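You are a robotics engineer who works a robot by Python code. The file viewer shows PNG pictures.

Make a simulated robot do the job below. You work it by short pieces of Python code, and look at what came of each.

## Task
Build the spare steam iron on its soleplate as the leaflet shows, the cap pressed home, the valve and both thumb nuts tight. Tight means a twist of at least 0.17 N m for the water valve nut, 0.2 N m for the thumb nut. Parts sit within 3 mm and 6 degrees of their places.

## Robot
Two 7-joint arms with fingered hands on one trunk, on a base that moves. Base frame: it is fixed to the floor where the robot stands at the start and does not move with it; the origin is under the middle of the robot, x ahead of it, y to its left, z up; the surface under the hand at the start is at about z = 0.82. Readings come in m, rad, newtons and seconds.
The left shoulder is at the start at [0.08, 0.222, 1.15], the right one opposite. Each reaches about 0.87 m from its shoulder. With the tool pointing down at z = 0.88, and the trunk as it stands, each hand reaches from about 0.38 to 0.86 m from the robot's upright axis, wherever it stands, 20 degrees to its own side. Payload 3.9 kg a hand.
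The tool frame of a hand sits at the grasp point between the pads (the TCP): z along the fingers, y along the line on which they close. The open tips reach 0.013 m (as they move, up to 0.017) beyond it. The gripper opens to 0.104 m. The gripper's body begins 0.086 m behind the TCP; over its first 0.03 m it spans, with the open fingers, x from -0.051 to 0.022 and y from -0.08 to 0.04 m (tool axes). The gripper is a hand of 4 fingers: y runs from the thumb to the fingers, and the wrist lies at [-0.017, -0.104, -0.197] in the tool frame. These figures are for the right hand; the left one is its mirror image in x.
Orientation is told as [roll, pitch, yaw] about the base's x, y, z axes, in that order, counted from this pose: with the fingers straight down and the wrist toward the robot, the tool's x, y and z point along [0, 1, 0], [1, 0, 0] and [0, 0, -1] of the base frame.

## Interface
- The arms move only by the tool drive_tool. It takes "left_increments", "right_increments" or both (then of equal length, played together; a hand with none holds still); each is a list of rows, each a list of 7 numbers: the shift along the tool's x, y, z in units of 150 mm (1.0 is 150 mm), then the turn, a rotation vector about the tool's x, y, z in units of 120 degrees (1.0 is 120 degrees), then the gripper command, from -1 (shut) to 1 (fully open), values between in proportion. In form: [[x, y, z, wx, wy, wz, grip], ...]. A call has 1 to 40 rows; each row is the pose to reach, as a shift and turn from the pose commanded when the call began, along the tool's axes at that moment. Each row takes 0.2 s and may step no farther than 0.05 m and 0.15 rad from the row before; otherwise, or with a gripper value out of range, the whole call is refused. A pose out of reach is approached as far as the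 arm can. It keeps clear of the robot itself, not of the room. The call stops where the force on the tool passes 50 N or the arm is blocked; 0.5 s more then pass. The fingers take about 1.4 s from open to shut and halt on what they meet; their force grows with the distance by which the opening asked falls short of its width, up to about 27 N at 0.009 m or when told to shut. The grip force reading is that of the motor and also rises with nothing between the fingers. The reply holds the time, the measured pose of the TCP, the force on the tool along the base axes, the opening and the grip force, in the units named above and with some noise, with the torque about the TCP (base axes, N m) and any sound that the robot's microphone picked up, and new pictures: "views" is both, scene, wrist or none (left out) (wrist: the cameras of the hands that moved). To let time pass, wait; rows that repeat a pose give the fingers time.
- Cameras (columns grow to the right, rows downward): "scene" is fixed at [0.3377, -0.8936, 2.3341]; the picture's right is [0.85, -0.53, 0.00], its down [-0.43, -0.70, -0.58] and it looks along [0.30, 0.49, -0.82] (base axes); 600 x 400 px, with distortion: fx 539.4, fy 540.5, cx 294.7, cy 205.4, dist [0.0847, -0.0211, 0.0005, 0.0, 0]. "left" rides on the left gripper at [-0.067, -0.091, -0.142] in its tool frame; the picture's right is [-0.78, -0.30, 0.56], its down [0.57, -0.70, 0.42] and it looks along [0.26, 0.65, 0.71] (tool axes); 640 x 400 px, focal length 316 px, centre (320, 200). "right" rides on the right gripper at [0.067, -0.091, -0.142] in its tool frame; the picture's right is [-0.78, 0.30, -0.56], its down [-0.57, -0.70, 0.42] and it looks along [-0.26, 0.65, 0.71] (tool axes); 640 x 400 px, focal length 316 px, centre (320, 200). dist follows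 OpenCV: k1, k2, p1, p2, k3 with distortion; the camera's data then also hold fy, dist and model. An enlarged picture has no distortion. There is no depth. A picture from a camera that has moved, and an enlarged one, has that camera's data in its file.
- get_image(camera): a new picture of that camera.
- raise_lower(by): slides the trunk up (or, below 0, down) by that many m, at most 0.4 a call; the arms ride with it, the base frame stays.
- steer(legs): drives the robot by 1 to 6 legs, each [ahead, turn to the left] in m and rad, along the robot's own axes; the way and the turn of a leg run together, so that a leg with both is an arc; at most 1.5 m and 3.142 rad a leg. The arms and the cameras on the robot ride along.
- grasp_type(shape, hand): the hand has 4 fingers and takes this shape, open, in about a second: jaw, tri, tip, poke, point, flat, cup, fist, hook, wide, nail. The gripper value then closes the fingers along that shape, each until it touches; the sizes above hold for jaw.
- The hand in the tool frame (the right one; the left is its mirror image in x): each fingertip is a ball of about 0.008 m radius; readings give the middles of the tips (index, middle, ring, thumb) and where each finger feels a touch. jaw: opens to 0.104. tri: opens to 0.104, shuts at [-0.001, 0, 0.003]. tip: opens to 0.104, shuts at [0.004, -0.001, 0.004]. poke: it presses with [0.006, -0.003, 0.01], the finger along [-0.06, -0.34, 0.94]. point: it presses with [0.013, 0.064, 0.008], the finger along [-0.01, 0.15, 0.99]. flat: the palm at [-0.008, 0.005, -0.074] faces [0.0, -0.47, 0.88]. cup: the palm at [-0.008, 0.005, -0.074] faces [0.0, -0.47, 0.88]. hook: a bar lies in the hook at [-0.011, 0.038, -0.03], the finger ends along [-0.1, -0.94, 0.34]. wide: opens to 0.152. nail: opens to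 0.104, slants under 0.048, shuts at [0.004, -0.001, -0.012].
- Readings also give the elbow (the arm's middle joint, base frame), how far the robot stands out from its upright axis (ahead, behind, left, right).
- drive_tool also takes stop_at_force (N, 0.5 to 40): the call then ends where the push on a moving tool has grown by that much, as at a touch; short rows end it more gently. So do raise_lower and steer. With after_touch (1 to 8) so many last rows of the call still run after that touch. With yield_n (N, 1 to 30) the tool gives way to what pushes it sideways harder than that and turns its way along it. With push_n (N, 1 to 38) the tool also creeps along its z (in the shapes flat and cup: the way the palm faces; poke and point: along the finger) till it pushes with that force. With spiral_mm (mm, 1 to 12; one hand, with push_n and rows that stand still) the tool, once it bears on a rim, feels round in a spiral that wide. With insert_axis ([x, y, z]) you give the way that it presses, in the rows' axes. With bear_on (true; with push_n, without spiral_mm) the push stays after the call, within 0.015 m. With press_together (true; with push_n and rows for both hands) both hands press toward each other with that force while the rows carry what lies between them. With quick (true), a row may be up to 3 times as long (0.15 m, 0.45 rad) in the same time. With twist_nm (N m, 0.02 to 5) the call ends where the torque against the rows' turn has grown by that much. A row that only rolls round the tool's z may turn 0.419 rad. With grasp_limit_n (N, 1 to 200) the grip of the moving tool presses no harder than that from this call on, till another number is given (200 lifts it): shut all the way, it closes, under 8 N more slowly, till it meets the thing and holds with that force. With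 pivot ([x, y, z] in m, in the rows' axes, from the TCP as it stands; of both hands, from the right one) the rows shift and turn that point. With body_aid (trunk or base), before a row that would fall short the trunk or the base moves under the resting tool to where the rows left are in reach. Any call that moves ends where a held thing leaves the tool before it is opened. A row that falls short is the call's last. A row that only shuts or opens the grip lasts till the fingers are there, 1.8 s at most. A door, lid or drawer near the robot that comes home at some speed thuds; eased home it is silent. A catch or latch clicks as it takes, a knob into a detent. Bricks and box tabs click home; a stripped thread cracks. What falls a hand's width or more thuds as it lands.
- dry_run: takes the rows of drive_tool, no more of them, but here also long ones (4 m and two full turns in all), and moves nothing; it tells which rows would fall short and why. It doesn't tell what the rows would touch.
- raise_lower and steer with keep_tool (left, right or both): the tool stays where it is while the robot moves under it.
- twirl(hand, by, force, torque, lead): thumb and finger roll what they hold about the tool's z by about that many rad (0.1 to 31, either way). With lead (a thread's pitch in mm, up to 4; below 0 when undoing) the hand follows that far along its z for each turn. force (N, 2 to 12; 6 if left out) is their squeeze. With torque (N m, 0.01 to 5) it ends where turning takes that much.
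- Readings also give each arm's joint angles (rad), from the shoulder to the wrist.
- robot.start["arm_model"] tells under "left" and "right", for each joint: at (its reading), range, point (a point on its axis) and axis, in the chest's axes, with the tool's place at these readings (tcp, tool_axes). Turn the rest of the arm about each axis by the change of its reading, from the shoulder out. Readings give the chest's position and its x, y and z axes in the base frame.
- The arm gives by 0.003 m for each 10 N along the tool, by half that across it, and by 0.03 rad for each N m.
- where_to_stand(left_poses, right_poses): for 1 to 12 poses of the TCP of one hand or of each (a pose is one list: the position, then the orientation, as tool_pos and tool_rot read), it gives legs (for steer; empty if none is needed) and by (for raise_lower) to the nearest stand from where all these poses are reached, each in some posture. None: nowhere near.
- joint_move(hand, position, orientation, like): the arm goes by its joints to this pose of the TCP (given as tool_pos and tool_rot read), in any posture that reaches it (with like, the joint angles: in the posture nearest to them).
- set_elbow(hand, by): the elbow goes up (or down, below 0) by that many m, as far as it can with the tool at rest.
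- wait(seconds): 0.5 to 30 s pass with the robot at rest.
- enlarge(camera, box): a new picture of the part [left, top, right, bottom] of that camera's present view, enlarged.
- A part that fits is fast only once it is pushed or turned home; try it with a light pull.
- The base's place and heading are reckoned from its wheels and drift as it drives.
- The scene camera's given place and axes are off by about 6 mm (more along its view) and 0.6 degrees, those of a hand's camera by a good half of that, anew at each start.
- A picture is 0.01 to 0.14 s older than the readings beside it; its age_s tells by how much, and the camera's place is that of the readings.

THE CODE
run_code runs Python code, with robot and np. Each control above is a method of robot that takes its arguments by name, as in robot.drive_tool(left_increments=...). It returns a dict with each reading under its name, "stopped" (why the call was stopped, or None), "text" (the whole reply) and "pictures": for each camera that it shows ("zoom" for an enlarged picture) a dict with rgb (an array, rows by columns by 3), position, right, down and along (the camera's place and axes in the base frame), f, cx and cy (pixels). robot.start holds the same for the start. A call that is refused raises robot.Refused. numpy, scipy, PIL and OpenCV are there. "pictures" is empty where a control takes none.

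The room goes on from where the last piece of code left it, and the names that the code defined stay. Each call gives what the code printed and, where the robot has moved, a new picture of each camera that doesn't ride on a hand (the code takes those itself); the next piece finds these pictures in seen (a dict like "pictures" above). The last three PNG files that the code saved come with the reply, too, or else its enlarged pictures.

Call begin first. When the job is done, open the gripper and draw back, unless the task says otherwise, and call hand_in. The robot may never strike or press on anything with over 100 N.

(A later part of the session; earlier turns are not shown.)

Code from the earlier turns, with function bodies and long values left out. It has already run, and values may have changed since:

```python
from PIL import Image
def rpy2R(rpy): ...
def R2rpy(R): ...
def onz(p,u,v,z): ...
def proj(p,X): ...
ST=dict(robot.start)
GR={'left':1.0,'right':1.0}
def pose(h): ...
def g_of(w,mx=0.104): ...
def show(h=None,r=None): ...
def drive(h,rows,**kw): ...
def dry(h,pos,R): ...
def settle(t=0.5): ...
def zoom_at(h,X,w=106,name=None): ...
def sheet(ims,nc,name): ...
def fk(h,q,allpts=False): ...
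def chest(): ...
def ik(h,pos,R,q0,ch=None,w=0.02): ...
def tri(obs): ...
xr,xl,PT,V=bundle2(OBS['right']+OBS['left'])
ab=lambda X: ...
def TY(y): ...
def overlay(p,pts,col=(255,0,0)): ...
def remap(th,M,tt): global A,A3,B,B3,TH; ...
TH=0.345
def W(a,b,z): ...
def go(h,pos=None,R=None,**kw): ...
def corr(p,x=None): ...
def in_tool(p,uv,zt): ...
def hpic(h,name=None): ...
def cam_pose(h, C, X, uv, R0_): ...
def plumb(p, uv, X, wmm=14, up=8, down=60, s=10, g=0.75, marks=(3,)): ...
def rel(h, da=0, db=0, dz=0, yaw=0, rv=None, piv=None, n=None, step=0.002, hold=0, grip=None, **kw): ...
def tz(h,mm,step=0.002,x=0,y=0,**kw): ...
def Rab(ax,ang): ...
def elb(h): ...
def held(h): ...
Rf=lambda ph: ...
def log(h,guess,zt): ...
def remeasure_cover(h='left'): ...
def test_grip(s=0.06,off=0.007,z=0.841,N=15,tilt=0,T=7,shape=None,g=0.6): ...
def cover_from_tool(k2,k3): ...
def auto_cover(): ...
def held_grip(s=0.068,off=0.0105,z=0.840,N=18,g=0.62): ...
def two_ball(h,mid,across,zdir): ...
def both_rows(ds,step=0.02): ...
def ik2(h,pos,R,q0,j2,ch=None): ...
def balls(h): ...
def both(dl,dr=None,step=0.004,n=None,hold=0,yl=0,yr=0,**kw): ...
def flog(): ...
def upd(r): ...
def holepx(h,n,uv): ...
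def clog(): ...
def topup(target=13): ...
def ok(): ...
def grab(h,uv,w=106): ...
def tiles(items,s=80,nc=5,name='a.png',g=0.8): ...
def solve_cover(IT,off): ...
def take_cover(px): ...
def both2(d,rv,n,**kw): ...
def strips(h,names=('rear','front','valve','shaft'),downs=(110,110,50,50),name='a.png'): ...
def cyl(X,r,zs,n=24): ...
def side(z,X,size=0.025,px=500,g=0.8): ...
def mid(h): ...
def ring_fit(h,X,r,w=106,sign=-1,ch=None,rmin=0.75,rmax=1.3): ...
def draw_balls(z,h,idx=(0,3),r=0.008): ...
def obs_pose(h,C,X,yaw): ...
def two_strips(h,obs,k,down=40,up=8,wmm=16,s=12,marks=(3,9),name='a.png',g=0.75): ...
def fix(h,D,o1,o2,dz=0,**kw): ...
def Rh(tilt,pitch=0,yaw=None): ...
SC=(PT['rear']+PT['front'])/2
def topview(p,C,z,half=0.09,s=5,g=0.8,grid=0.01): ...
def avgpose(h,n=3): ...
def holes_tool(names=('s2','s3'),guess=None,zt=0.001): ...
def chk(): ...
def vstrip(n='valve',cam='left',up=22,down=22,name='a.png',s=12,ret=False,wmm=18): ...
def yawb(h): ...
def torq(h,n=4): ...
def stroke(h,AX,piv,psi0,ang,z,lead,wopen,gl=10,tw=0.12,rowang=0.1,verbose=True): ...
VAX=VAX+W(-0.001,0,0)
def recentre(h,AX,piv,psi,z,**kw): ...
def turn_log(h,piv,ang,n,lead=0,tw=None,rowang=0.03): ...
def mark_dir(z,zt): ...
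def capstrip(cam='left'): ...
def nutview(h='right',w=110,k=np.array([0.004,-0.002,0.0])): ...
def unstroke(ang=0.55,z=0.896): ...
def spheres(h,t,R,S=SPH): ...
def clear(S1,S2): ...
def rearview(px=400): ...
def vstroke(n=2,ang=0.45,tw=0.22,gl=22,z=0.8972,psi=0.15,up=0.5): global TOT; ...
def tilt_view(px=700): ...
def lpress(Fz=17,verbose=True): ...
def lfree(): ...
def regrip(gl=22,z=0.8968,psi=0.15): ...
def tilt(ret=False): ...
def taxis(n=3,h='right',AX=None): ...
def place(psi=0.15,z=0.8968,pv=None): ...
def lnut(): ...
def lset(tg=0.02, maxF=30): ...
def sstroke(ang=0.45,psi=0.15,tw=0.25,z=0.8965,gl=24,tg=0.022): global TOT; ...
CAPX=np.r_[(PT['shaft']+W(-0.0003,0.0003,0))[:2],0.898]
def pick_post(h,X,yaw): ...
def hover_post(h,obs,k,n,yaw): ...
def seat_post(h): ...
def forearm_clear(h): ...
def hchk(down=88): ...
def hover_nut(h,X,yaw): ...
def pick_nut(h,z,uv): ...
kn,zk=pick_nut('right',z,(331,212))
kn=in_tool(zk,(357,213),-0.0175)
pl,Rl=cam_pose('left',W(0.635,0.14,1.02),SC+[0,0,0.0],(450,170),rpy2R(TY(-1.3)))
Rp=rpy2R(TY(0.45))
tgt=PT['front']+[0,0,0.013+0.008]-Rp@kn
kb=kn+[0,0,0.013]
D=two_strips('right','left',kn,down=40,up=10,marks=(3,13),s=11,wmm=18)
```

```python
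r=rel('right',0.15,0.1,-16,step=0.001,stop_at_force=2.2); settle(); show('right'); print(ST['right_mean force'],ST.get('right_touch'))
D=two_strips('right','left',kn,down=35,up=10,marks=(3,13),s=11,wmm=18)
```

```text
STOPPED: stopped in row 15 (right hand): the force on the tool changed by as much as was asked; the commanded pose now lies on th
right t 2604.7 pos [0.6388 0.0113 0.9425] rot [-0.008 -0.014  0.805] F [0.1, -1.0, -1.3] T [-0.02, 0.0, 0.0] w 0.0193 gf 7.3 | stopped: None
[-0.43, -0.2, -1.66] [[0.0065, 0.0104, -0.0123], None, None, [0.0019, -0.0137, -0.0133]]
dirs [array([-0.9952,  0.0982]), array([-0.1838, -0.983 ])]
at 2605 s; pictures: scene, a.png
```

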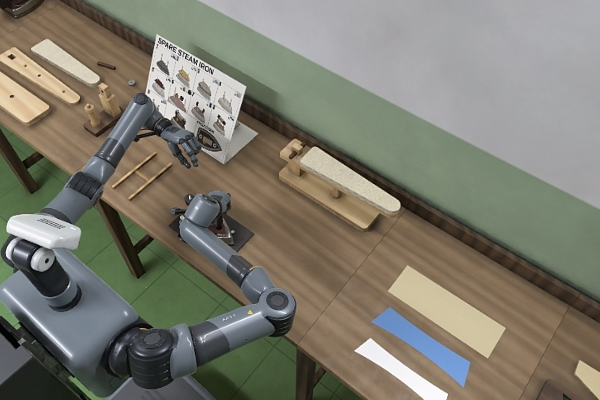

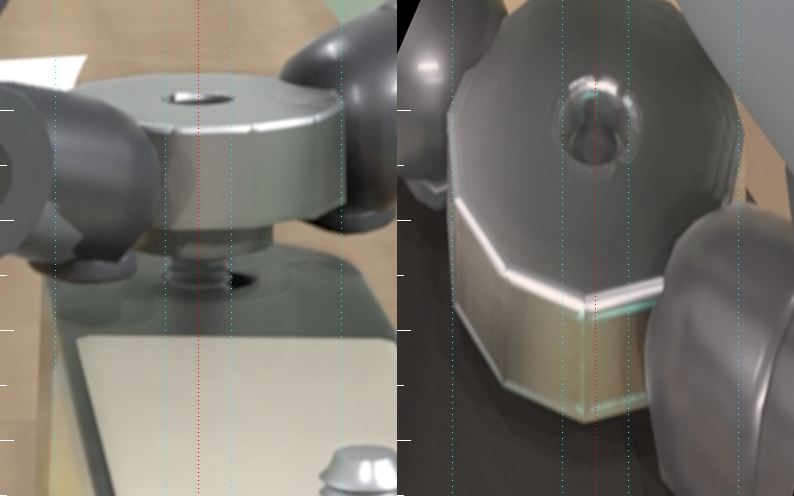

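```python
t=avgpose('right',3); R=pose('right')[1]; pn=np.array([0.003,-0.0015,-0.0125]); FAX=t+R@kn; print(ab(FAX-PT['front']),FAX[2]); ztopF=FAX[2]
def gapview(n,cam='left',s=14):
    z=zoom_at(cam,PT[n]-[0,0,0.006],w=106 if n=='rear' else 80); q=corr(z); return plumb(z,proj(q,PT[n]),PT[n],down=22,up=8,s=s,wmm=16,marks=(13,),g=0.7)[0]
g0=gapview('front')
r=rel('right',0,0,-0.7,yaw=-1.05,piv=kn,n=12,twist_nm=0.12); print(taxis(2,AX=FAX),ST.get('right_touch'),ST['right_joint angles'])
PITCH=-0.01
def nstroke(h,AX,pn,psi0,ang,ztop,gl=9,tw=0.12,rowang=0.12,wopen=0.036):
    drive(h,[[0,0,0,0,0,0,g_of(wopen)]]*2); z=ztop-0.016
    recentre(h,AX,pn,psi0,z+0.001); t=avgpose(h,2); R=pose(h)[1]; d=ab(AX-(t+R@pn))*1000; rel(h,d[0],d[1],(z-t[2])*1000)
    drive(h,[[0,0,0,0,0,0,-1]]*2,grasp_limit_n=gl); y0=yawb(h); ok=held(h); w0=ST[h+'_grip_width']
    if w0<0.012: print('bad grip',w0,ST.get(h+'_touch')); return {'stopped':'bad'},0
    r=rel(h,0,0,-ang/2/np.pi,yaw=-ang,piv=pn,n=int(np.ceil(ang/rowang)),twist_nm=tw); a_=y0-yawb(h)
    print('t',ST['time'],'turned',round(a_,2),ok,held(h),'w',w0,ST[h+'_grip_width'],'T',taxis(1,h,AX),'z',pose(h)[0][2],ST.get('heard'),(r['stopped'] or '')[:60]); return r,a_
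ztopF-=0.0002
for i in range(4):
    r,a_=nstroke('right',FAX,pn,0.9,1.5,ztopF); ztopF-=a_/2/np.pi/1000
    if r['stopped']: break
drive('right',[[0,0,0,0,0,0,g_of(0.036)]]*2); recentre('right',FAX,pn,0.1,ztopF-0.014); settle(); sheet([g0,gapview('front')],2,'a.png')
```

```text
[-0.0007  0.001 ] 0.9599733113703156
(np.float64(0.023), array([-2.3, -0.1, -0. ])) [[0.0072, 0.0097, -0.0116], None, None, [0.0017, -0.0142, -0.013]] [1.293, 0.363, -1.318, 1.765, 0.757, -1.925, 2.096]
t 2621.0 turned 1.5 True True w 0.0218 0.0192 T (np.float64(0.02), array([3.9, 3.6, 1.2])) z 0.9443 None 
t 2633.1 turned 1.5 True True w 0.0199 0.0196 T (np.float64(0.017), array([-2.3,  0.6,  0.2])) z 0.9445 None 
t 2644.9 turned 1.5 True True w 0.0201 0.0201 T (np.float64(0.039), array([ 0.8,  7.5, -0.2])) z 0.942 None 
t 2657.6 turned 1.5 True True w 0.0216 0.0184 T (np.float64(0.021), array([3. , 4.4, 0. ])) z 0.9424 None
at 2662 s; pictures: scene, a.png
```

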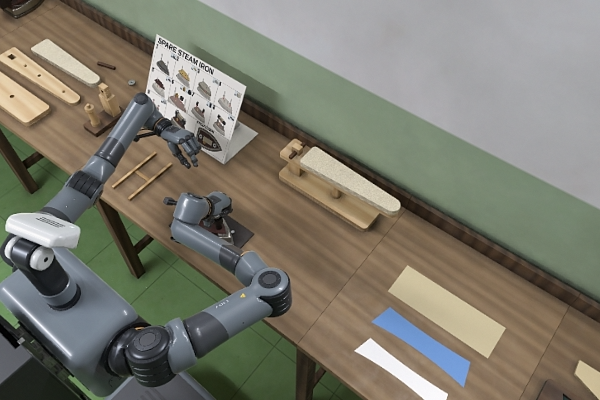

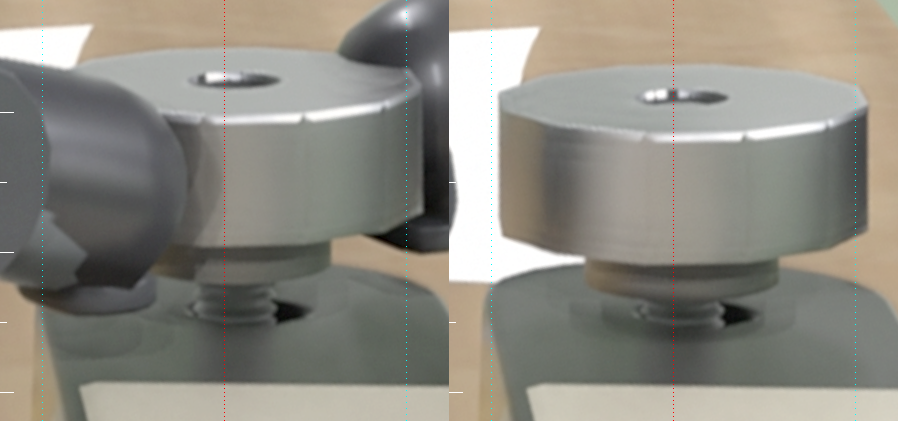

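```python
def soft_turn(h,AX,pn,ang,tw,sub=0.38,rowang=0.095,lead=1.0,kz=0.2,log=False):
    y0=yawb(h); n=int(np.ceil(ang/sub)); Fm=0; settle(); Ts=[]
    for i in range(n):
        F=np.array(ST.get(h+'_mean force',[0,0,0])); f=np.clip(ab(F)/3.0,-1.5,1.5); Fm=max(Fm,np.linalg.norm(F[:2]))
        r=rel(h,f[0],f[1],np.clip(F[2]*kz,-0.6,0.6)-lead*ang/n/2/np.pi,yaw=-ang/n,piv=pn,n=int(np.ceil(ang/n/rowang)),twist_nm=tw)
        T,F=taxis(3 if log else 1,h,AX); Ts.append(T); Fm=max(Fm,np.linalg.norm(F[:2]))
        if log: print('    ',round(y0-yawb(h),2),T,F,ST[h+'_grip_width'],ST[h+'_finger_force'],held(h))
        if r['stopped'] or ST[h+'_grip_width']<0.012: break
    return r,y0-yawb(h),Fm,Ts
def nstroke(h,AX,pn,psi0,ang,ztop,gl=9,tw=0.12,wopen=0.036,dzc=0.016,**kw):
    drive(h,[[0,0,0,0,0,0,g_of(wopen)]]*2); z=ztop-dzc
    recentre(h,AX,pn,psi0,z+0.001); t=avgpose(h,2); R=pose(h)[1]; d=ab(AX-(t+R@pn))*1000; rel(h,d[0],d[1],(z-t[2])*1000)
    drive(h,[[0,0,0,0,0,0,-1]]*2,grasp_limit_n=gl); ok=held(h); w0=ST[h+'_grip_width']
    if w0<0.012: print('bad grip',w0,ST.get(h+'_touch')); return {'stopped':'bad'},0,[]
    r,a_,Fm,Ts=soft_turn(h,AX,pn,ang,tw,**kw)
    print('t',ST['time'],'turned',round(a_,2),ok,held(h),'w',w0,ST[h+'_grip_width'],'T',np.round(Ts,2),'Fmax',round(Fm,1),'z',pose(h)[0][2],ST.get('heard'),(r['stopped'] or '')[:60]); return r,a_,Ts
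for i in range(12):
    r,a_,Ts=nstroke('right',FAX,pn,0.85,1.4,ztopF); ztopF-=a_/2/np.pi/1000
    if r['stopped'] or np.mean(Ts[-2:])>0.075 or ST['right_grip_width']<0.012: break
drive('right',[[0,0,0,0,0,0,g_of(0.036)]]*2); recentre('right',FAX,pn,0.1,ztopF-0.013); settle(); sheet([g0,gapview('front')],2,'a.png')
```

```text
t 2675.6 turned 1.4 True True w 0.0196 0.0191 T [0.01 0.04 0.03 0.05] Fmax 1.8 z 0.9412 None 
t 2690.5 turned 1.4 True True w 0.021 0.0192 T [ 0.03  0.04  0.02 -0.  ] Fmax 2.7 z 0.9417 None 
t 2705.9 turned 1.39 True True w 0.0209 0.0192 T [0.03 0.   0.07 0.01] Fmax 3.4 z 0.942 None 
t 2720.7 turned 1.4 True True w 0.0188 0.0188 T [-0.    0.05 -0.02 -0.  ] Fmax 2.4 z 0.9412 None 
t 2736.2 turned 1.4 True True w 0.021 0.0209 T [0.03 0.02 0.01 0.05] Fmax 1.2 z 0.9413 None 
t 2751.3 turned 1.4 True True w 0.0222 0.0193 T [ 0.01  0.01  0.02 -0.01] Fmax 3.1 z 0.9423 None 
t 2766.9 turned 1.39 True True w 0.0172 0.018 T [ 0.03 -0.    0.04  0.06] Fmax 3.4 z 0.9405 None 
t 2781.8 turned 1.39 True True w 0.0217 0.0206 T [0.06 0.02 0.04 0.03] Fmax 2.2 z 0.9407 None 
t 2797.1 turned 1.4 True True w 0.0197 0.0184 T [ 0.04 -0.02  0.05  0.01] Fmax 4.8 z 0.9394 None 
t 2813.4 turned 1.4 True True w 0.0178 0.017 T [-0.    0.04  0.05  0.01] Fmax 2.2 z 0.9395 None 
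t 2828.7 turned 1.4 True True w 0.0213 0.0188 T [ 0.03  0.03  0.02 -0.01] Fmax 6.2 z 0.9409 None 
t 2845.1 turned 1.39 True True w 0.0176 0.0168 T [0.03 0.01 0.01 0.02] Fmax 2.7 z 0.9394 None
at 2849 s; pictures: scene, a.png
```

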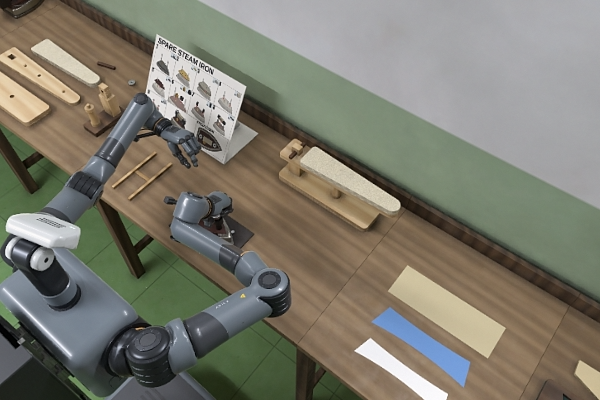

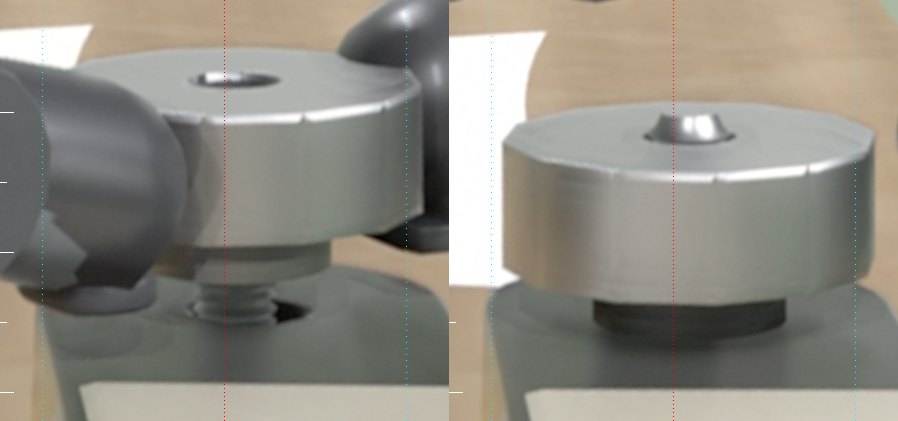

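```python
for i in range(5):
    r,a_,Ts=nstroke('right',FAX,pn,0.6,1.0,ztopF,gl=20,tw=0.2,sub=0.25,rowang=0.05,log=True); ztopF-=a_/2/np.pi/1000
    if r['stopped'] or np.mean(Ts[-2:])>0.12 or ST['right_grip_width']<0.012: break
print(ST['right_fingertips'],ST.get('right_touch'))
sheet([gapview('front'),nutview(k=kn)],2,'a.png')
```

```text
0.25 0.031 [-2.6  0.3 -0.1] 0.0176 20.1 True
     0.49 0.04 [-0.1  0.1  0.5] 0.0178 9.2 True
     0.75 0.037 [0.9 3.1 0.3] 0.0176 19.9 True
     1.0 0.047 [1.1 2.3 0.9] 0.0175 20.0 True
t 2866.8 turned 1.0 True True w 0.019 0.0175 T [0.03 0.04 0.04 0.05] Fmax 3.9 z 0.9399 None 
     0.25 0.027 [-3.7  1.1  0.2] 0.0171 19.9 True
     0.5 0.046 [-1.5  3.3  0.1] 0.0172 19.8 True
     0.75 0.033 [0.8 2.2 0.2] 0.0169 19.8 True
     1.0 0.01 [1. 3. 0.] 0.017 19.9 True
t 2886.7 turned 1.0 True True w 0.0184 0.017 T [0.03 0.05 0.03 0.01] Fmax 3.9 z 0.9389 None 
     0.25 0.062 [-3.4  4.  -0.2] 0.0155 20.4 True
     0.5 0.061 [-1.2  2.8  0. ] 0.0151 19.8 True
     0.75 0.052 [ 1.4  4.8 -0.1] 0.015 19.8 True
     1.0 0.048 [1.6 5.2 1. ] 0.0109 20.2 True
t 2905.6 turned 1.0 True True w 0.0172 0.0109 T [0.06 0.06 0.05 0.05] Fmax 5.4 z 0.938 None 
[[0.0074, 0.0097, -0.0138], [-0.0111, -0.0033, -0.0574], [-0.0297, -0.0038, -0.0636], [0.0008, -0.0149, -0.014]] [[0.0072, 0.0087, -0.0132], None, None, [0.001, -0.0115, -0.0136]]
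at 2906 s; pictures: scene, a.png
```

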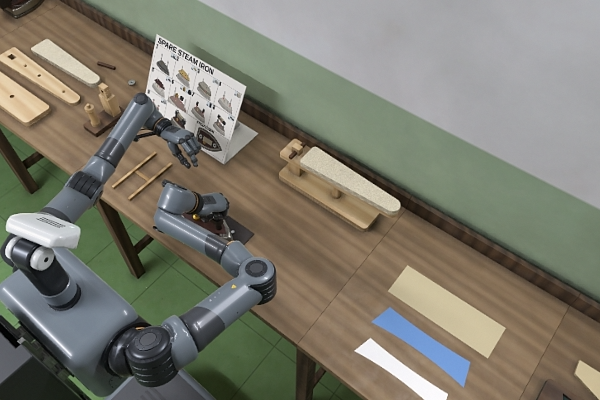

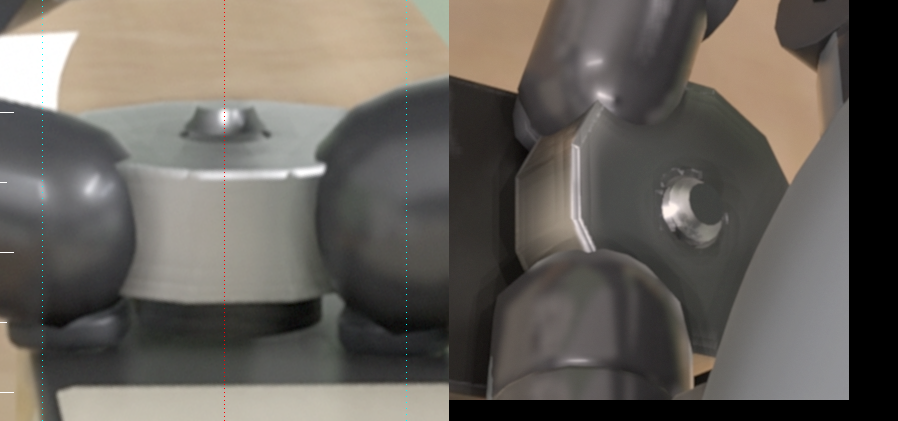

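```python
drive('right',[[0,0,0,0,0,0,g_of(0.038)]]*3); pn=np.array([0.004,-0.0015,-0.0125]); ims=[]; ZZ=[]
for psi in [-0.3,0.15,0.6]:
    recentre('right',FAX,pn,psi,ztopF-0.013); t=avgpose('right',3); z=zoom_at('right',PT['front'],w=106); z['tavg']=t; ZZ.append(z); ims.append(overlay(z,[PT['front']])[:,120:520])
sheet(ims,3,'a.png'); print(ztopF)
```

```text
0.9556717293318944
at 2916 s; pictures: scene, a.png
```

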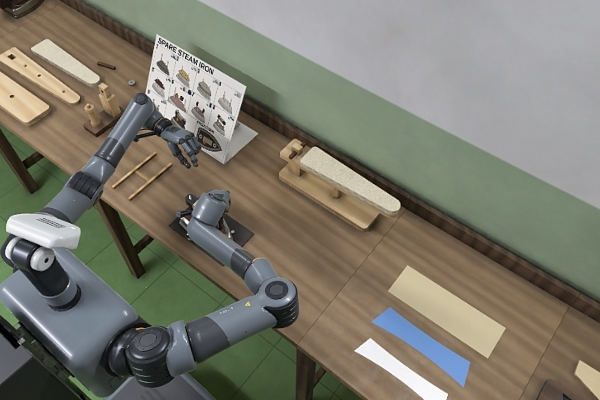

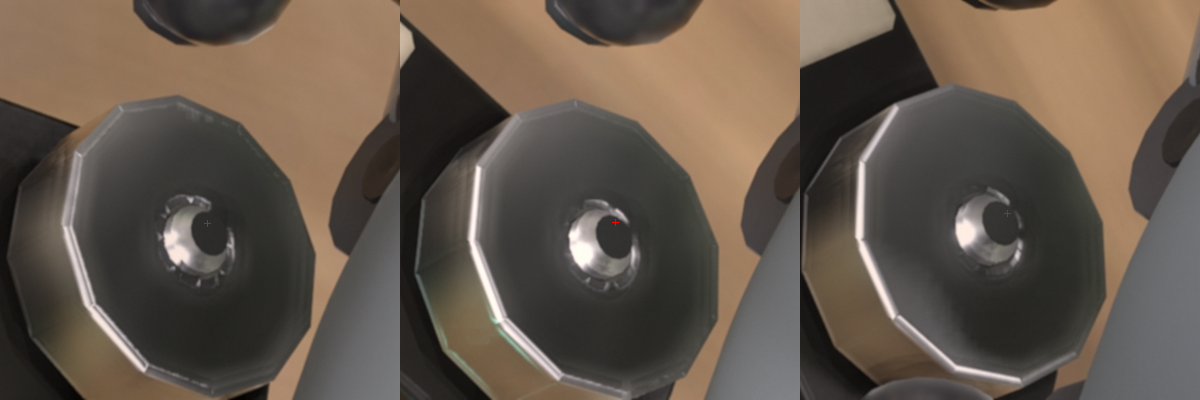

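```python
P_=[onz(corr(z),*uv,0.9582) for z,uv in zip(ZZ,[(329,233),(334,236),(318,219)])]; print([ab(x-PT['front'])*1000 for x in P_]); FAX=np.mean(P_,0)
def soft_turn(h,AX,pn,ang,tw,sub=0.38,rowang=0.095,lead=1.0,kz=0.2,log=False,gain=0.5):
    y0=yawb(h); n=int(np.ceil(ang/sub)); Fm=0; settle(); Ts=[]
    for i in range(n):
        F=np.array(ST.get(h+'_mean force',[0,0,0])); t,R=pose(h); Fm=max(Fm,np.linalg.norm(F[:2]))
        ex=R[:,0]*[1,1,0]; ey=R[:,1]*[1,1,0]
        dv=ex*np.clip(((AX-(t+R@pn))@ex)*1000*gain,-1,1)+ey*np.clip(F@ey/3.5,-1.2,1.2); f=ab(dv)
        r=rel(h,f[0],f[1],np.clip(F[2]*kz,-0.6,0.6)-lead*ang/n/2/np.pi,yaw=-ang/n,piv=pn,n=int(np.ceil(ang/n/rowang)),twist_nm=tw)
        T,F=taxis(3 if log else 1,h,AX); Ts.append(T); Fm=max(Fm,np.linalg.norm(F[:2]))
        if log: print('    ',round(y0-yawb(h),2),T,F,ST[h+'_grip_width'],ST[h+'_finger_force'],held(h))
        if r['stopped'] or ST[h+'_grip_width']<0.012: break
    return r,y0-yawb(h),Fm,Ts
for i in range(5):
    r,a_,Ts=nstroke('right',FAX,pn,0.55,0.9,ztopF,gl=20,tw=0.2,sub=0.3,rowang=0.05,log=True); ztopF-=a_/2/np.pi/1000
    if r['stopped'] or np.mean(Ts[-2:])>0.12 or ST['right_grip_width']<0.012: break
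print(ST['right_fingertips'],ST.get('right_touch'))
sheet([gapview('front'),nutview(k=kn)],2,'a.png')
```

```text
[array([-0.6549, -0.4312]), array([-0.9217, -0.6467]), array([-0.9499, -0.0589])]
     0.3 0.062 [-3.2  1.7  0.3] 0.0187 19.6 True
     0.59 0.056 [-1.7  8.1 -0.1] 0.0187 19.8 True
     0.9 0.087 [-2.1  8.2 -0. ] 0.0185 20.0 True
t 2930.6 turned 0.9 True True w 0.02 0.0185 T [0.06 0.06 0.09] Fmax 8.5 z 0.9411 None 
     0.3 0.033 [1.1 1.  0.4] 0.0195 9.6 True
     0.6 0.108 [0.6 0.9 0.6] 0.0187 19.9 True
     0.9 0.087 [-0.8 -2.4  0.1] 0.0187 20.0 True
t 2949.3 turned 0.9 True True w 0.0202 0.0187 T [0.03 0.11 0.09] Fmax 2.5 z 0.9407 None 
     0.3 0.11 [-0.2  2.6  0.1] 0.0175 20.1 True
     0.59 0.124 [-2.4  0.   0.7] 0.0179 20.3 True
     0.89 0.164 [ 1.  -2.2  0.3] 0.0179 19.7 True
t 2966.5 turned 0.89 True True w 0.0187 0.0179 T [0.11 0.12 0.16] Fmax 3.0 z 0.9393 None 
[[0.009, 0.0148, -0.012], [-0.0106, -0.002, -0.0569], [-0.0299, -0.0035, -0.0644], [0.0009, -0.0193, -0.0133]] [[0.0064, 0.0098, -0.0122], None, None, [0.0009, -0.014, -0.0126]]
at 2966 s; pictures: scene, a.png
```

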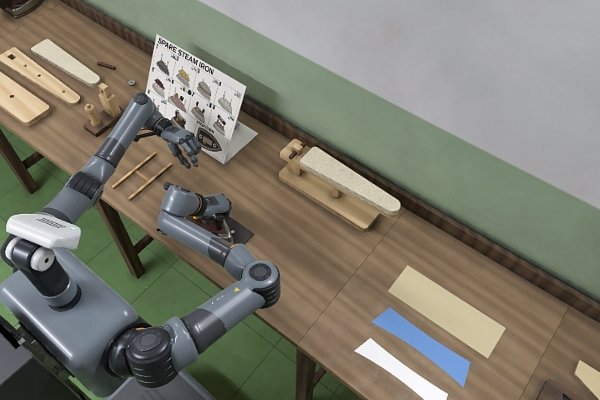

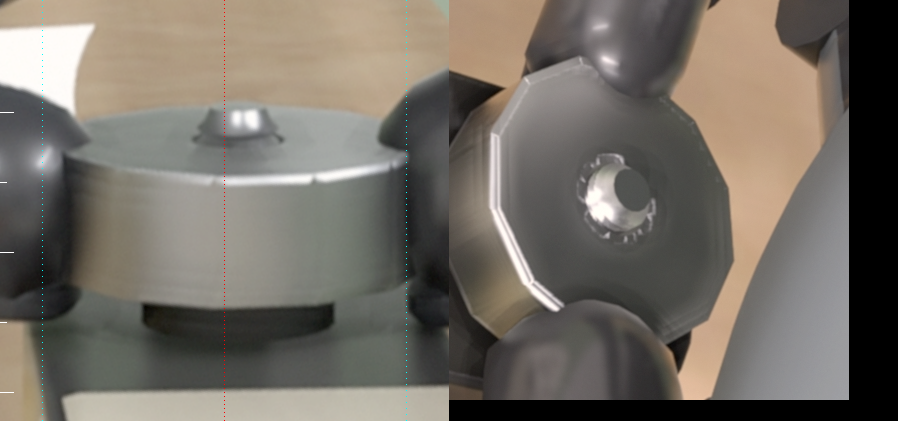

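```python
drive('right',[[0,0,0,0,0,0,g_of(0.038)]]*3); rel('right',0,0,60,step=0.01); settle()
print('tilt',tilt(),ST.get('heard')); Image.fromarray(tilt_view()).save('a.png')
go('right',W(0.55,-0.45,1.08),TY(0.1)); go('right',W(0.45,-0.68,1.12),TY(-0.2))
go('left',W(0.64,0.05,1.06),TY(-0.6)); go('left',W(0.52,0.16,1.12),TY(0.1))
print(ST['right_joint angles'],ST['left_joint angles'],ST['right_elbow'],ST['left_elbow'],ST['stands out'],ab(np.array(ST['robot x, y, heading'])),ST['robot x, y, heading'][2]-TH)
```

```text
tilt 0.013 None
Traceback (most recent call last):
  File "code270", line 3, in <module>
    go('right',W(0.55,-0.45,1.08),TY(0.1)); go('right',W(0.45,-0.68,1.12),TY(-0.2))
                                            ~~^^^^^^^^^^^^^^^^^^^^^^^^^^^^^^^^^^^^^
  File "code48", line 9, in go
    if not d.startswith('every row'): raise RuntimeError(d)
                                      ^^^^^^^^^^^^^^^^^^^^^
RuntimeError: right hand would fall short: row 2, 3, 4, 5 (row 2: joint 4, 6 at its end (1 is at the shoulder); short by 0.009 m and 0.017 rad; another posture of the arm reaches the last pose; with body_aid the robot looks for a place from which the rows are in reach)
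right fingertips at the last pose, as now bent (base frame): [[0.683, -0.467, 1.131], [0.657, -0.492, 1.165], [0.656, -0.511, 1.173], [0.631, -0.485, 1.132]]
at 2972 s; pictures: scene, a.png
```

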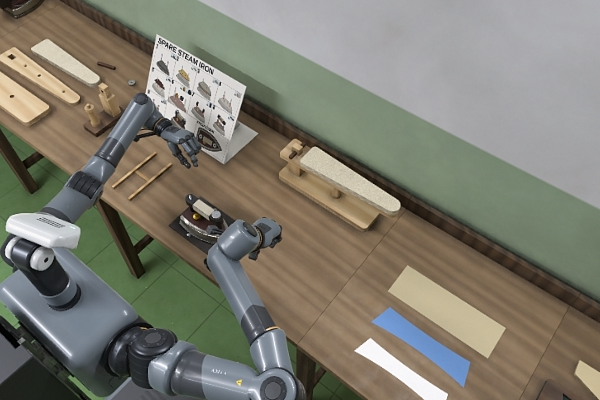

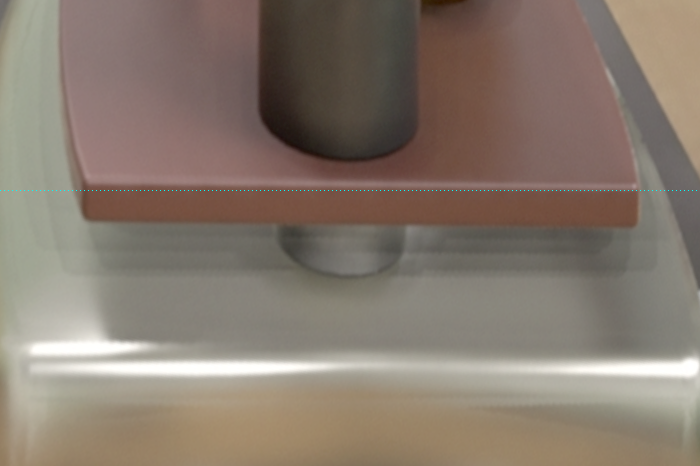

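```python
go('left',W(0.64,0.03,1.04),TY(-0.6)); go('left',W(0.56,0.10,1.06),TY(0.0))
r=upd(robot.raise_lower(by=0.07)); print(ST['right_elbow'],ST['left_elbow'],ST['stands out'])
B0=np.array(ST['robot x, y, heading']); print(ab(B0),B0[2]-TH)
def drive_to(a,b,hd,rev=False):
    x=np.array(ST['robot x, y, heading']); d=W(a,b,0)[:2]-x[:2]; ang=np.arctan2(d[1],d[0])+(np.pi if rev else 0); wrap=lambda v:(v+np.pi)%(2*np.pi)-np.pi
    for leg in [[0,wrap(ang-x[2])],[np.linalg.norm(d)*(-1 if rev else 1),0],None]:
        if leg is None: leg=[0,wrap(TH+hd-ST['robot x, y, heading'][2])]
        r=upd(robot.steer(legs=[[float(leg[0]),float(leg[1])]])); x=np.array(ST['robot x, y, heading']); print(leg,r['stopped'],ab(x),x[2]-TH)
        if r['stopped']: break
drive_to(0.22,0.12,0.0)
```

```text
[0.4862, -0.6277, 1.3205] [0.0959, 0.2644, 1.1264] [0.553, 0.24, 0.562, 0.553]
[ 0.0712 -0.2632] -0.040597731822765604
[0, np.float64(1.241056275424926)] None [ 0.0696 -0.2673] 1.1894022681772343
[np.float64(0.4110304460985154), 0] None [0.2118 0.1173] 1.1954022681772343
[0, np.float64(-1.1954022681772343)] None [0.2175 0.1155] -0.009597731822765632
at 2987 s; pictures: scene
```

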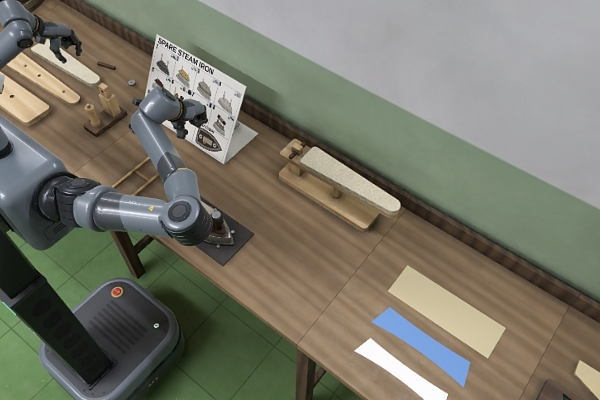

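```python
print(ab(pose('left')[0]),pose('left')[0][2],ab(pose('right')[0]),pose('right')[0][2])
go('left',W(0.80,0.70,1.10),TY(0.0)); settle(); pA=hpic('left','a.png'); print(ST['left_joint angles'])
go('left',W(0.90,0.66,1.02),TY(0.0)); settle(); pB=hpic('left','b.png'); print(ST['left_joint angles'])
```

```text
[0.6991 0.4928] 1.1308 [ 0.7013 -0.0557] 1.1512
[0.368, 1.171, 0.168, 1.412, 1.15, -1.365, -0.099]
[0.682, 0.965, -0.141, 1.068, 1.002, -1.178, -0.131]
at 2992 s; pictures: scene, a.png, b.png
```

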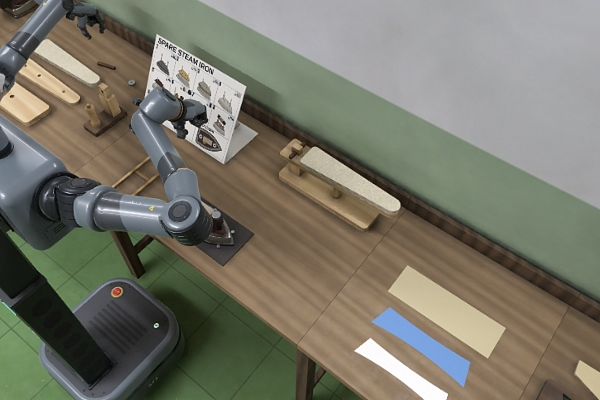

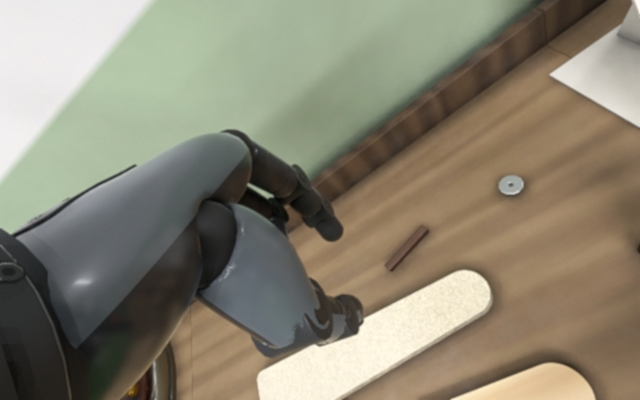

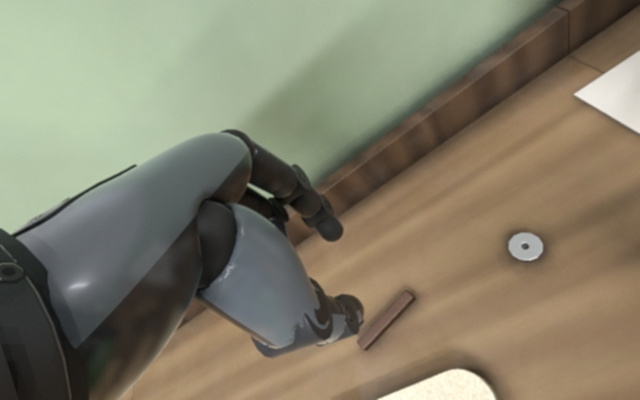

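```python
X,e=tri([(corr(pA),(511,185)),(corr(pB),(525,246))]); print(ab(X),X[2],e); X=onz(corr(pB),525,246,0.8335); PT['nutL']=X; print(ab(X))
print('leaflet corner',ab(onz(corr(pB),574,95,0.8215)),'board end',ab(onz(corr(pA),490,300,0.835)))
go('left',W(0.70,0.64,1.10),TY(0.0)); settle(); pC=hpic('left','a.png')
go('left',W(0.74,0.60,1.08),TY(-0.9)); settle(); pD=hpic('left','b.png')
```

```text
[0.9183 0.5455] 0.8326149742951562 [0.0001 0.0001]
[0.9181 0.5457]
leaflet corner [1.0327 0.4043] board end [0.8128 0.6483]
at 2997 s; pictures: scene, a.png, b.png
```

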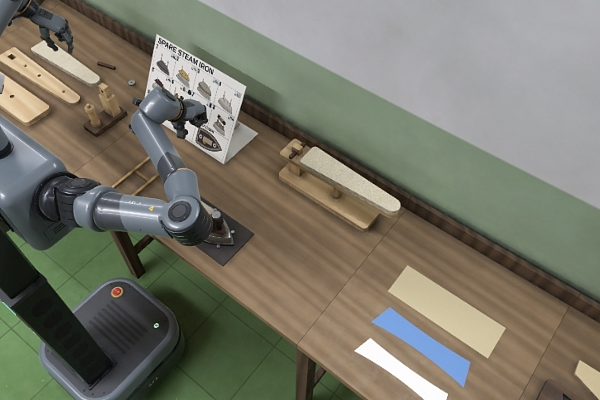

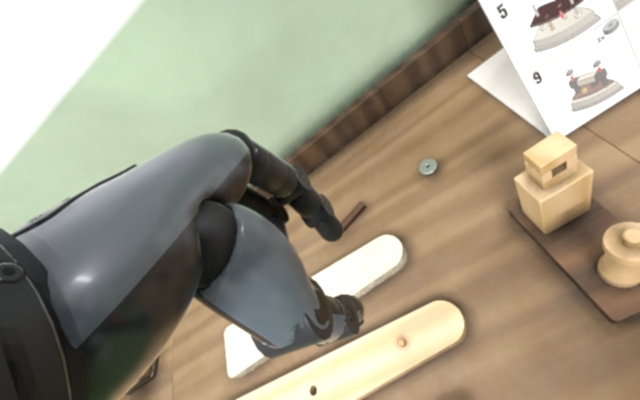

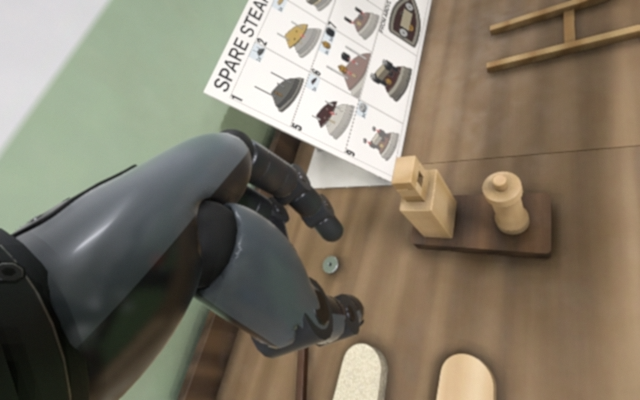

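```python
qC,qD=corr(pC),corr(pD); OB=[]
for n,a_,b_ in [('top far-left',(523,154),(391,184)),('top near-left',(540,171),(408,187)),('top far-right',(557,132),(398,157)),('knob',(632,234),(500,182))]:
    P,e=tri([(qC,a_),(qD,b_)]); print(n,ab(P),P[2],e); OB.append([*P,0.012])
OB=np.array(OB+[[*W(0.84+0.4*(z-0.82),b,z),0.004] for z in np.arange(0.82,1.1,0.02) for b in [0.41,0.38]])
ql=np.array(ST['left_joint angles']); c,Rc=chest()
for dz in [0,-0.07]:
  for yaw in [-0.6,-0.3,0,0.2]:
    R=rpy2R(TY(yaw)); t=np.r_[X[:2],0.816]; q,e1,e2=ik('left',t,R,ql,ch=(c+[0,0,dz],Rc)); _,_,pts=fk('left',q,True); P=c+[0,0,dz]+pts@Rc.T
    fa=np.array([[*(P[3]+(P[5]-P[3])*s),0.052] for s in np.linspace(0,1,10)])
    print(dz,yaw,round(e1,3),np.round(q,2),'hand',round(clear(spheres('left',t,R),OB),3),'forearm',round(clear(fa,OB),3))
```

```text
top far-left [0.767 0.488] 0.9740546491116839 [0.0006 0.0006]
top near-left [0.7538 0.485 ] 0.960066920230406 [0.0019 0.0019]
top far-right [0.7625 0.4611] 0.9804485694557765 [0.0001 0.0001]
knob [0.6797 0.4714] 0.9391277874773922 [0.0012 0.0012]
0 -0.6 0.006 [ 0.93  0.67 -0.56  0.36  1.58 -0.91 -1.11] hand 0.031 forearm 0.05
0 -0.3 0.0 [ 0.7   0.7  -0.4   0.75  1.17 -0.82 -0.52] hand 0.014 forearm 0.037
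0 0 0.0 [ 0.63  0.79 -0.61  0.96  0.94 -0.69  0.15] hand 0.026 forearm 0.02
0 0.2 0.0 [ 0.6   0.77 -0.62  1.    0.7  -0.73  0.51] hand 0.019 forearm 0.005
-0.07 -0.6 0.0 [ 0.81  0.78 -0.38  0.74  1.37 -1.07 -0.86] hand 0.031 forearm 0.049
-0.07 -0.3 0.0 [ 0.67  0.88 -0.49  1.03  1.22 -0.89 -0.31] hand 0.014 forearm 0.04
-0.07 0 0.0 [ 0.62  0.93 -0.6   1.18  0.96 -0.82  0.25] hand 0.026 forearm 0.02
-0.07 0.2 0.0 [ 0.58  0.87 -0.54  1.2   0.72 -0.9   0.52] hand 0.019 forearm 0.003
at 2997 s; pictures: none, as the robot has not moved
```

```python
go('left',W(0.78,0.68,1.13),TY(-0.8))
upd(robot.steer(legs=[[0.03,0]])); upd(robot.raise_lower(by=-0.07)); print(ab(pose('left')[0]),pose('left')[0][2],ab(pose('right')[0]),pose('right')[0][2])
upd(robot.grasp_type(shape='nail',hand='left')); GR['left']=1.0
print(dry('left',np.r_[X[:2],0.816],TY(-0.8))[:100])
go('left',W(0.90,0.62,0.98),TY(-0.8),grip=g_of(0.038),stop_at_force=4); go('left',W(0.91,0.575,0.88),TY(-0.8),step=0.012,stop_at_force=3); settle()
def armclear(h,OBS):
    c,Rc=chest(); _,_,pts=fk(h,np.array(ST[h+'_joint angles']),True); P=c+pts@Rc.T; fa=np.array([[*(P[3]+(P[5]-P[3])*s),0.052] for s in np.linspace(0,1,10)])
    return round(clear(spheres(h,*pose(h)),OBS),3),round(clear(fa,OBS),3)
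print(armclear('left',OB),ST['left_joint angles'])
zl=zoom_at('left',X,w=130); Image.fromarray(overlay(zl,[X])).save('a.png')
```

```text
[0.8107 0.6783] 1.0598 [ 0.7319 -0.0585] 1.0805
every row is in reach
left fingertips at the last pose, as now bent (base frame): [[0.715, 0.796, 0.
(np.float64(0.085), np.float64(0.1)) [0.75, 0.852, -0.131, 0.88, 1.326, -1.372, -1.018]
at 3013 s; pictures: scene, a.png
```

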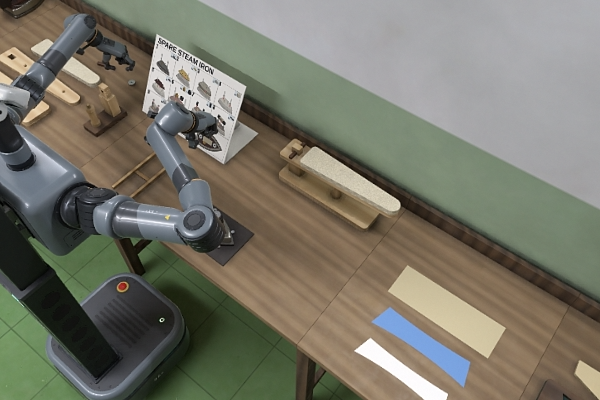

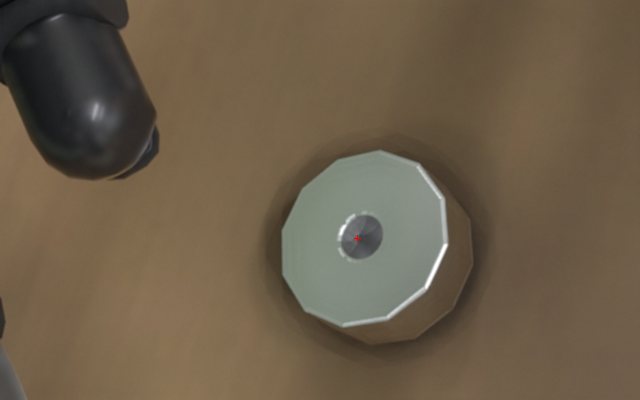

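```python
X=onz(corr(zl),361,236,0.8335); z=hover_nut('left',X,-0.8); print(armclear('left',OB))
```

```text
[[-0.0097, 0.0256, -0.0122], [0.011, -0.0041, -0.0458], [0.0304, -0.0069, -0.0542], [-0.0002, -0.0267, -0.014]]
(np.float64(0.054), np.float64(0.066))
at 3017 s; pictures: scene, a.png
```

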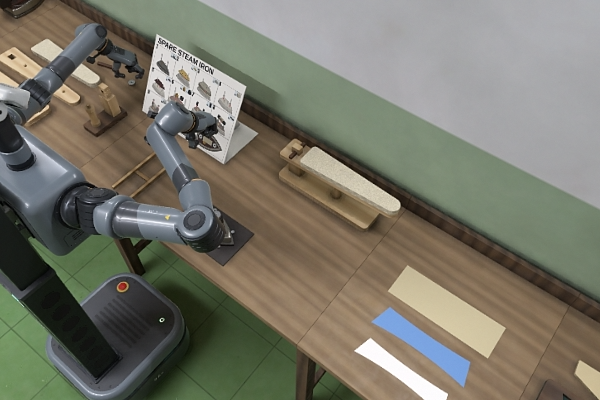

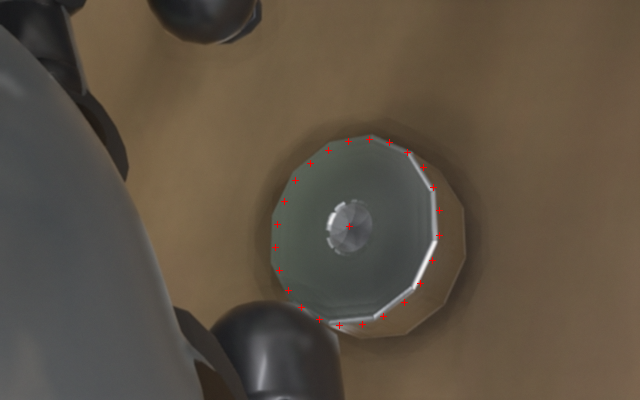

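```python
kl,zk=pick_nut('left',z,(351,232)); print(kl,armclear('left',OB))
```

```text
[-1.2877  0.1426]
STOPPED: stopped in row 10 (left hand): the force on the tool changed by as much as was asked; the commanded pose now lies on the
left t 3021.0 pos [0.6721 0.8333 0.8157] rot [ 0.003  0.001 -0.443] F [-0.2, -0.3, 2.5] T [-0.06, -0.04, 0.01] w 0.0387 gf 0.0 | stopped: stopped in row 10 (left hand): the force on the tool changed by as much as was asked; the commanded pose now lies on the row's line, as far along as the tool got
left t 3023.3 pos [0.6714 0.834  0.8159] rot [ 0.003  0.001 -0.443] F [-1.2, 0.2, 1.8] T [0.0, 0.04, 0.04] w 0.0204 gf 7.2 | stopped: None
[[-0.0085, 0.0157, -0.0124], [0.0103, -0.0034, -0.0565], [0.0301, -0.0057, -0.0643], [0.0002, -0.0199, -0.0132]] [[-0.007, 0.0113, -0.0116], None, None, [-0.0027, -0.0147, -0.0116]]
[[-0.0073, 0.0109, -0.0121], None, None, [-0.0019, -0.0138, -0.0125]] [0.29, -0.34, -0.36] 0.02
[-0.0042 -0.0021 -0.0176] (np.float64(0.052), np.float64(0.058))
at 3025 s; pictures: scene, a.png
```

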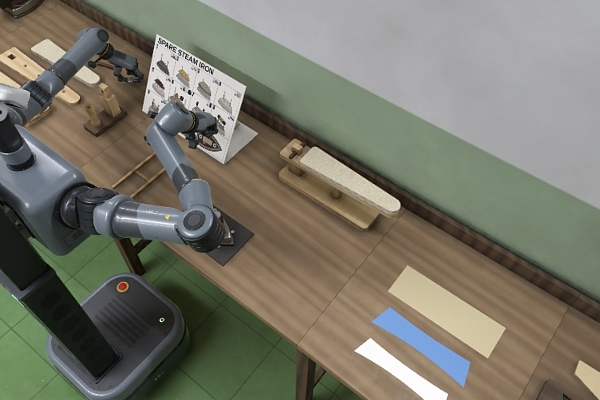

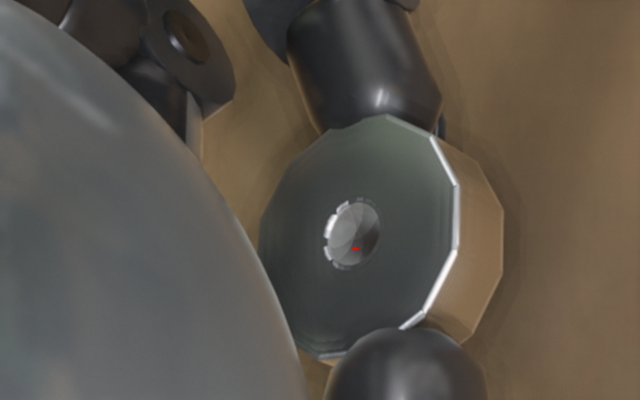

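```python
kl=in_tool(zk,(353,233),-0.0176); print(kl)
go('left',W(0.91,0.58,0.90),TY(-0.8),step=0.012); go('left',W(0.86,0.62,1.05),TY(-0.7),step=0.015); assert held('left')
r=upd(robot.steer(legs=[[-0.21,0]])); print(r['stopped'],ab(np.array(ST['robot x, y, heading'])),held('left'))
go('right',W(0.58,-0.30,1.07),TY(0.4))
pr,Rr_=obs_pose('right',W(0.50,-0.47,1.04),SC,1.3); print(ab(pr),pr[2],R2rpy(Rr_)); go('right',pr+[0,0,0.03],Rr_); print(ST['right_joint angles'])
go('left',W(0.62,0.30,1.05),TY(-0.7),step=0.02); assert held('left')
go('left',W(0.61,-0.02,1.02),TY(-0.7),step=0.02); assert held('left'); settle(); print(ST['left_joint angles'])
ims=[]; Z={}
for h in ['left','right']:
    for n in ['rear','front']:
        Z[h,n]=zoom_at(h,PT[n],w=130); ims.append(overlay(Z[h,n],[PT[n]]))
sheet(ims,2,'a.png')
```

```text
[-0.003  -0.     -0.0176]
None [0.0395 0.1181] True
[ 0.6272 -0.3478] 0.9980101485340156 [-0.0154 -0.7476  1.5222]
[0.822, 1.241, -0.527, 0.674, 2.679, -1.639, -1.545]
[1.058, 0.264, -0.815, 1.682, 0.698, -1.464, 0.578]
at 3045 s; pictures: scene, a.png
```

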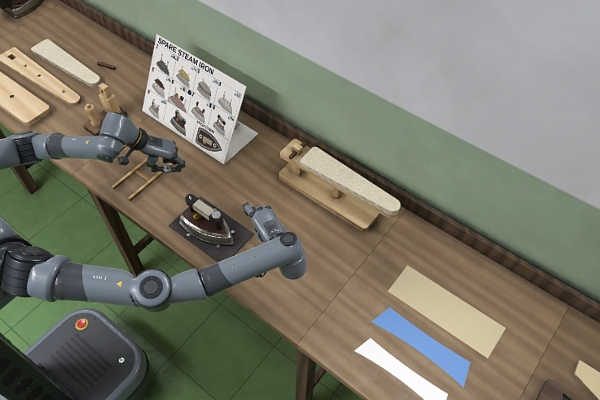

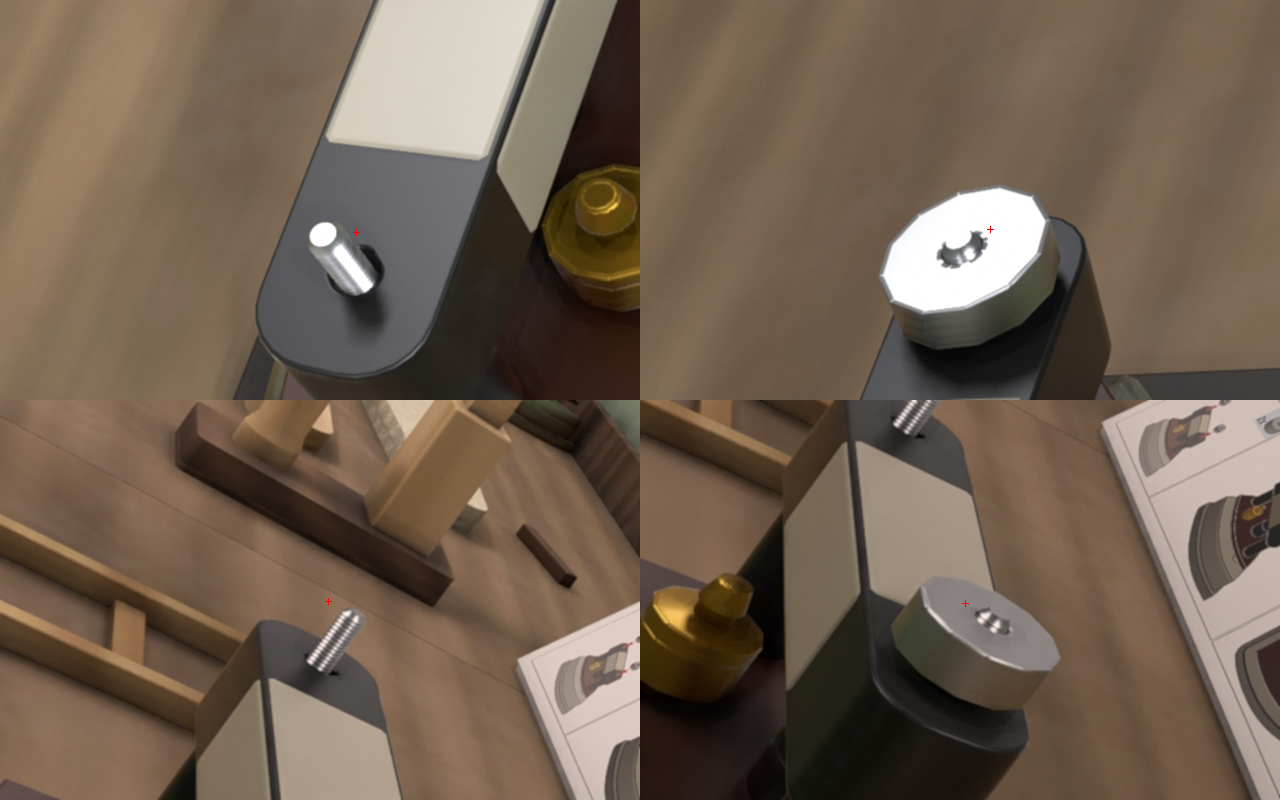

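```python
new={}
for n,ul,ur in [('rear',(323,235),(355,213)),('front',(958-640,239),(995-640,615-400))]:
    X,e=tri([(corr(Z['left',n]),ul),(corr(Z['right',n]),ur)]); print(n,ab(X),X[2],e,ab(X-PT[n])); new[n]=X
v0=(PT['front']-PT['rear'])[:2]; v1=(new['front']-new['rear'])[:2]; th=np.arctan2(v1[1],v1[0])-np.arctan2(v0[1],v0[0]); print(th)
M=np.array([[np.cos(th),-np.sin(th)],[np.sin(th),np.cos(th)]]); tt=(new['rear']+new['front'])[:2]/2-M@(PT['rear']+PT['front'])[:2]/2
remap(th,M,tt); SC=(PT['rear']+PT['front'])/2
FAX=np.r_[new['front'][:2],0.958]; VAX=np.r_[M@VAX[:2]+tt,0]; CAPX=np.r_[M@CAPX[:2]+tt,0.898]; STUD=np.array([[*PT[n][:2],z,0.003] for n in ['rear','front'] for z in np.arange(0.88,0.958,0.004)])
print(ab(PT['rear']),ab(PT['front']))
Rp=rpy2R(TY(-0.6)); tgt=PT['rear']+[0,0,0.013+0.008]-Rp@kl
go('left',tgt+[0,0,0.015],Rp,step=0.015); go('left',tgt,Rp,step=0.004,stop_at_force=3); settle(); show('left'); print(ST['left_joint angles'])
D=two_strips('left','right',kl,down=45,up=10,marks=(3,13),s=11,wmm=18)
```

```text
rear [ 0.6077 -0.0987] 0.9583698744881282 [0.0008 0.0008] [0.0058 0.001 ]
front [ 0.6073 -0.2108] 0.9581202176916512 [0.0005 0.0005] [0.0055 0.0008]
-0.0025970725208253054
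[ 0.608  -0.0973] [ 0.6078 -0.2091]
left t 3048.2 pos [0.6054 0.1213 0.9612] rot [-0.001  0.002 -0.25 ] F [0.2, 0.2, -0.2] T [-0.02, -0.01, 0.02] w 0.0196 gf 7.4 | stopped: None
[1.176, 0.126, -1.042, 1.429, 0.644, -1.302, 0.805]
dirs [array([ 0.9611, -0.2761]), array([ 0.0242, -0.9997])]
at 3048 s; pictures: scene, a.png
```

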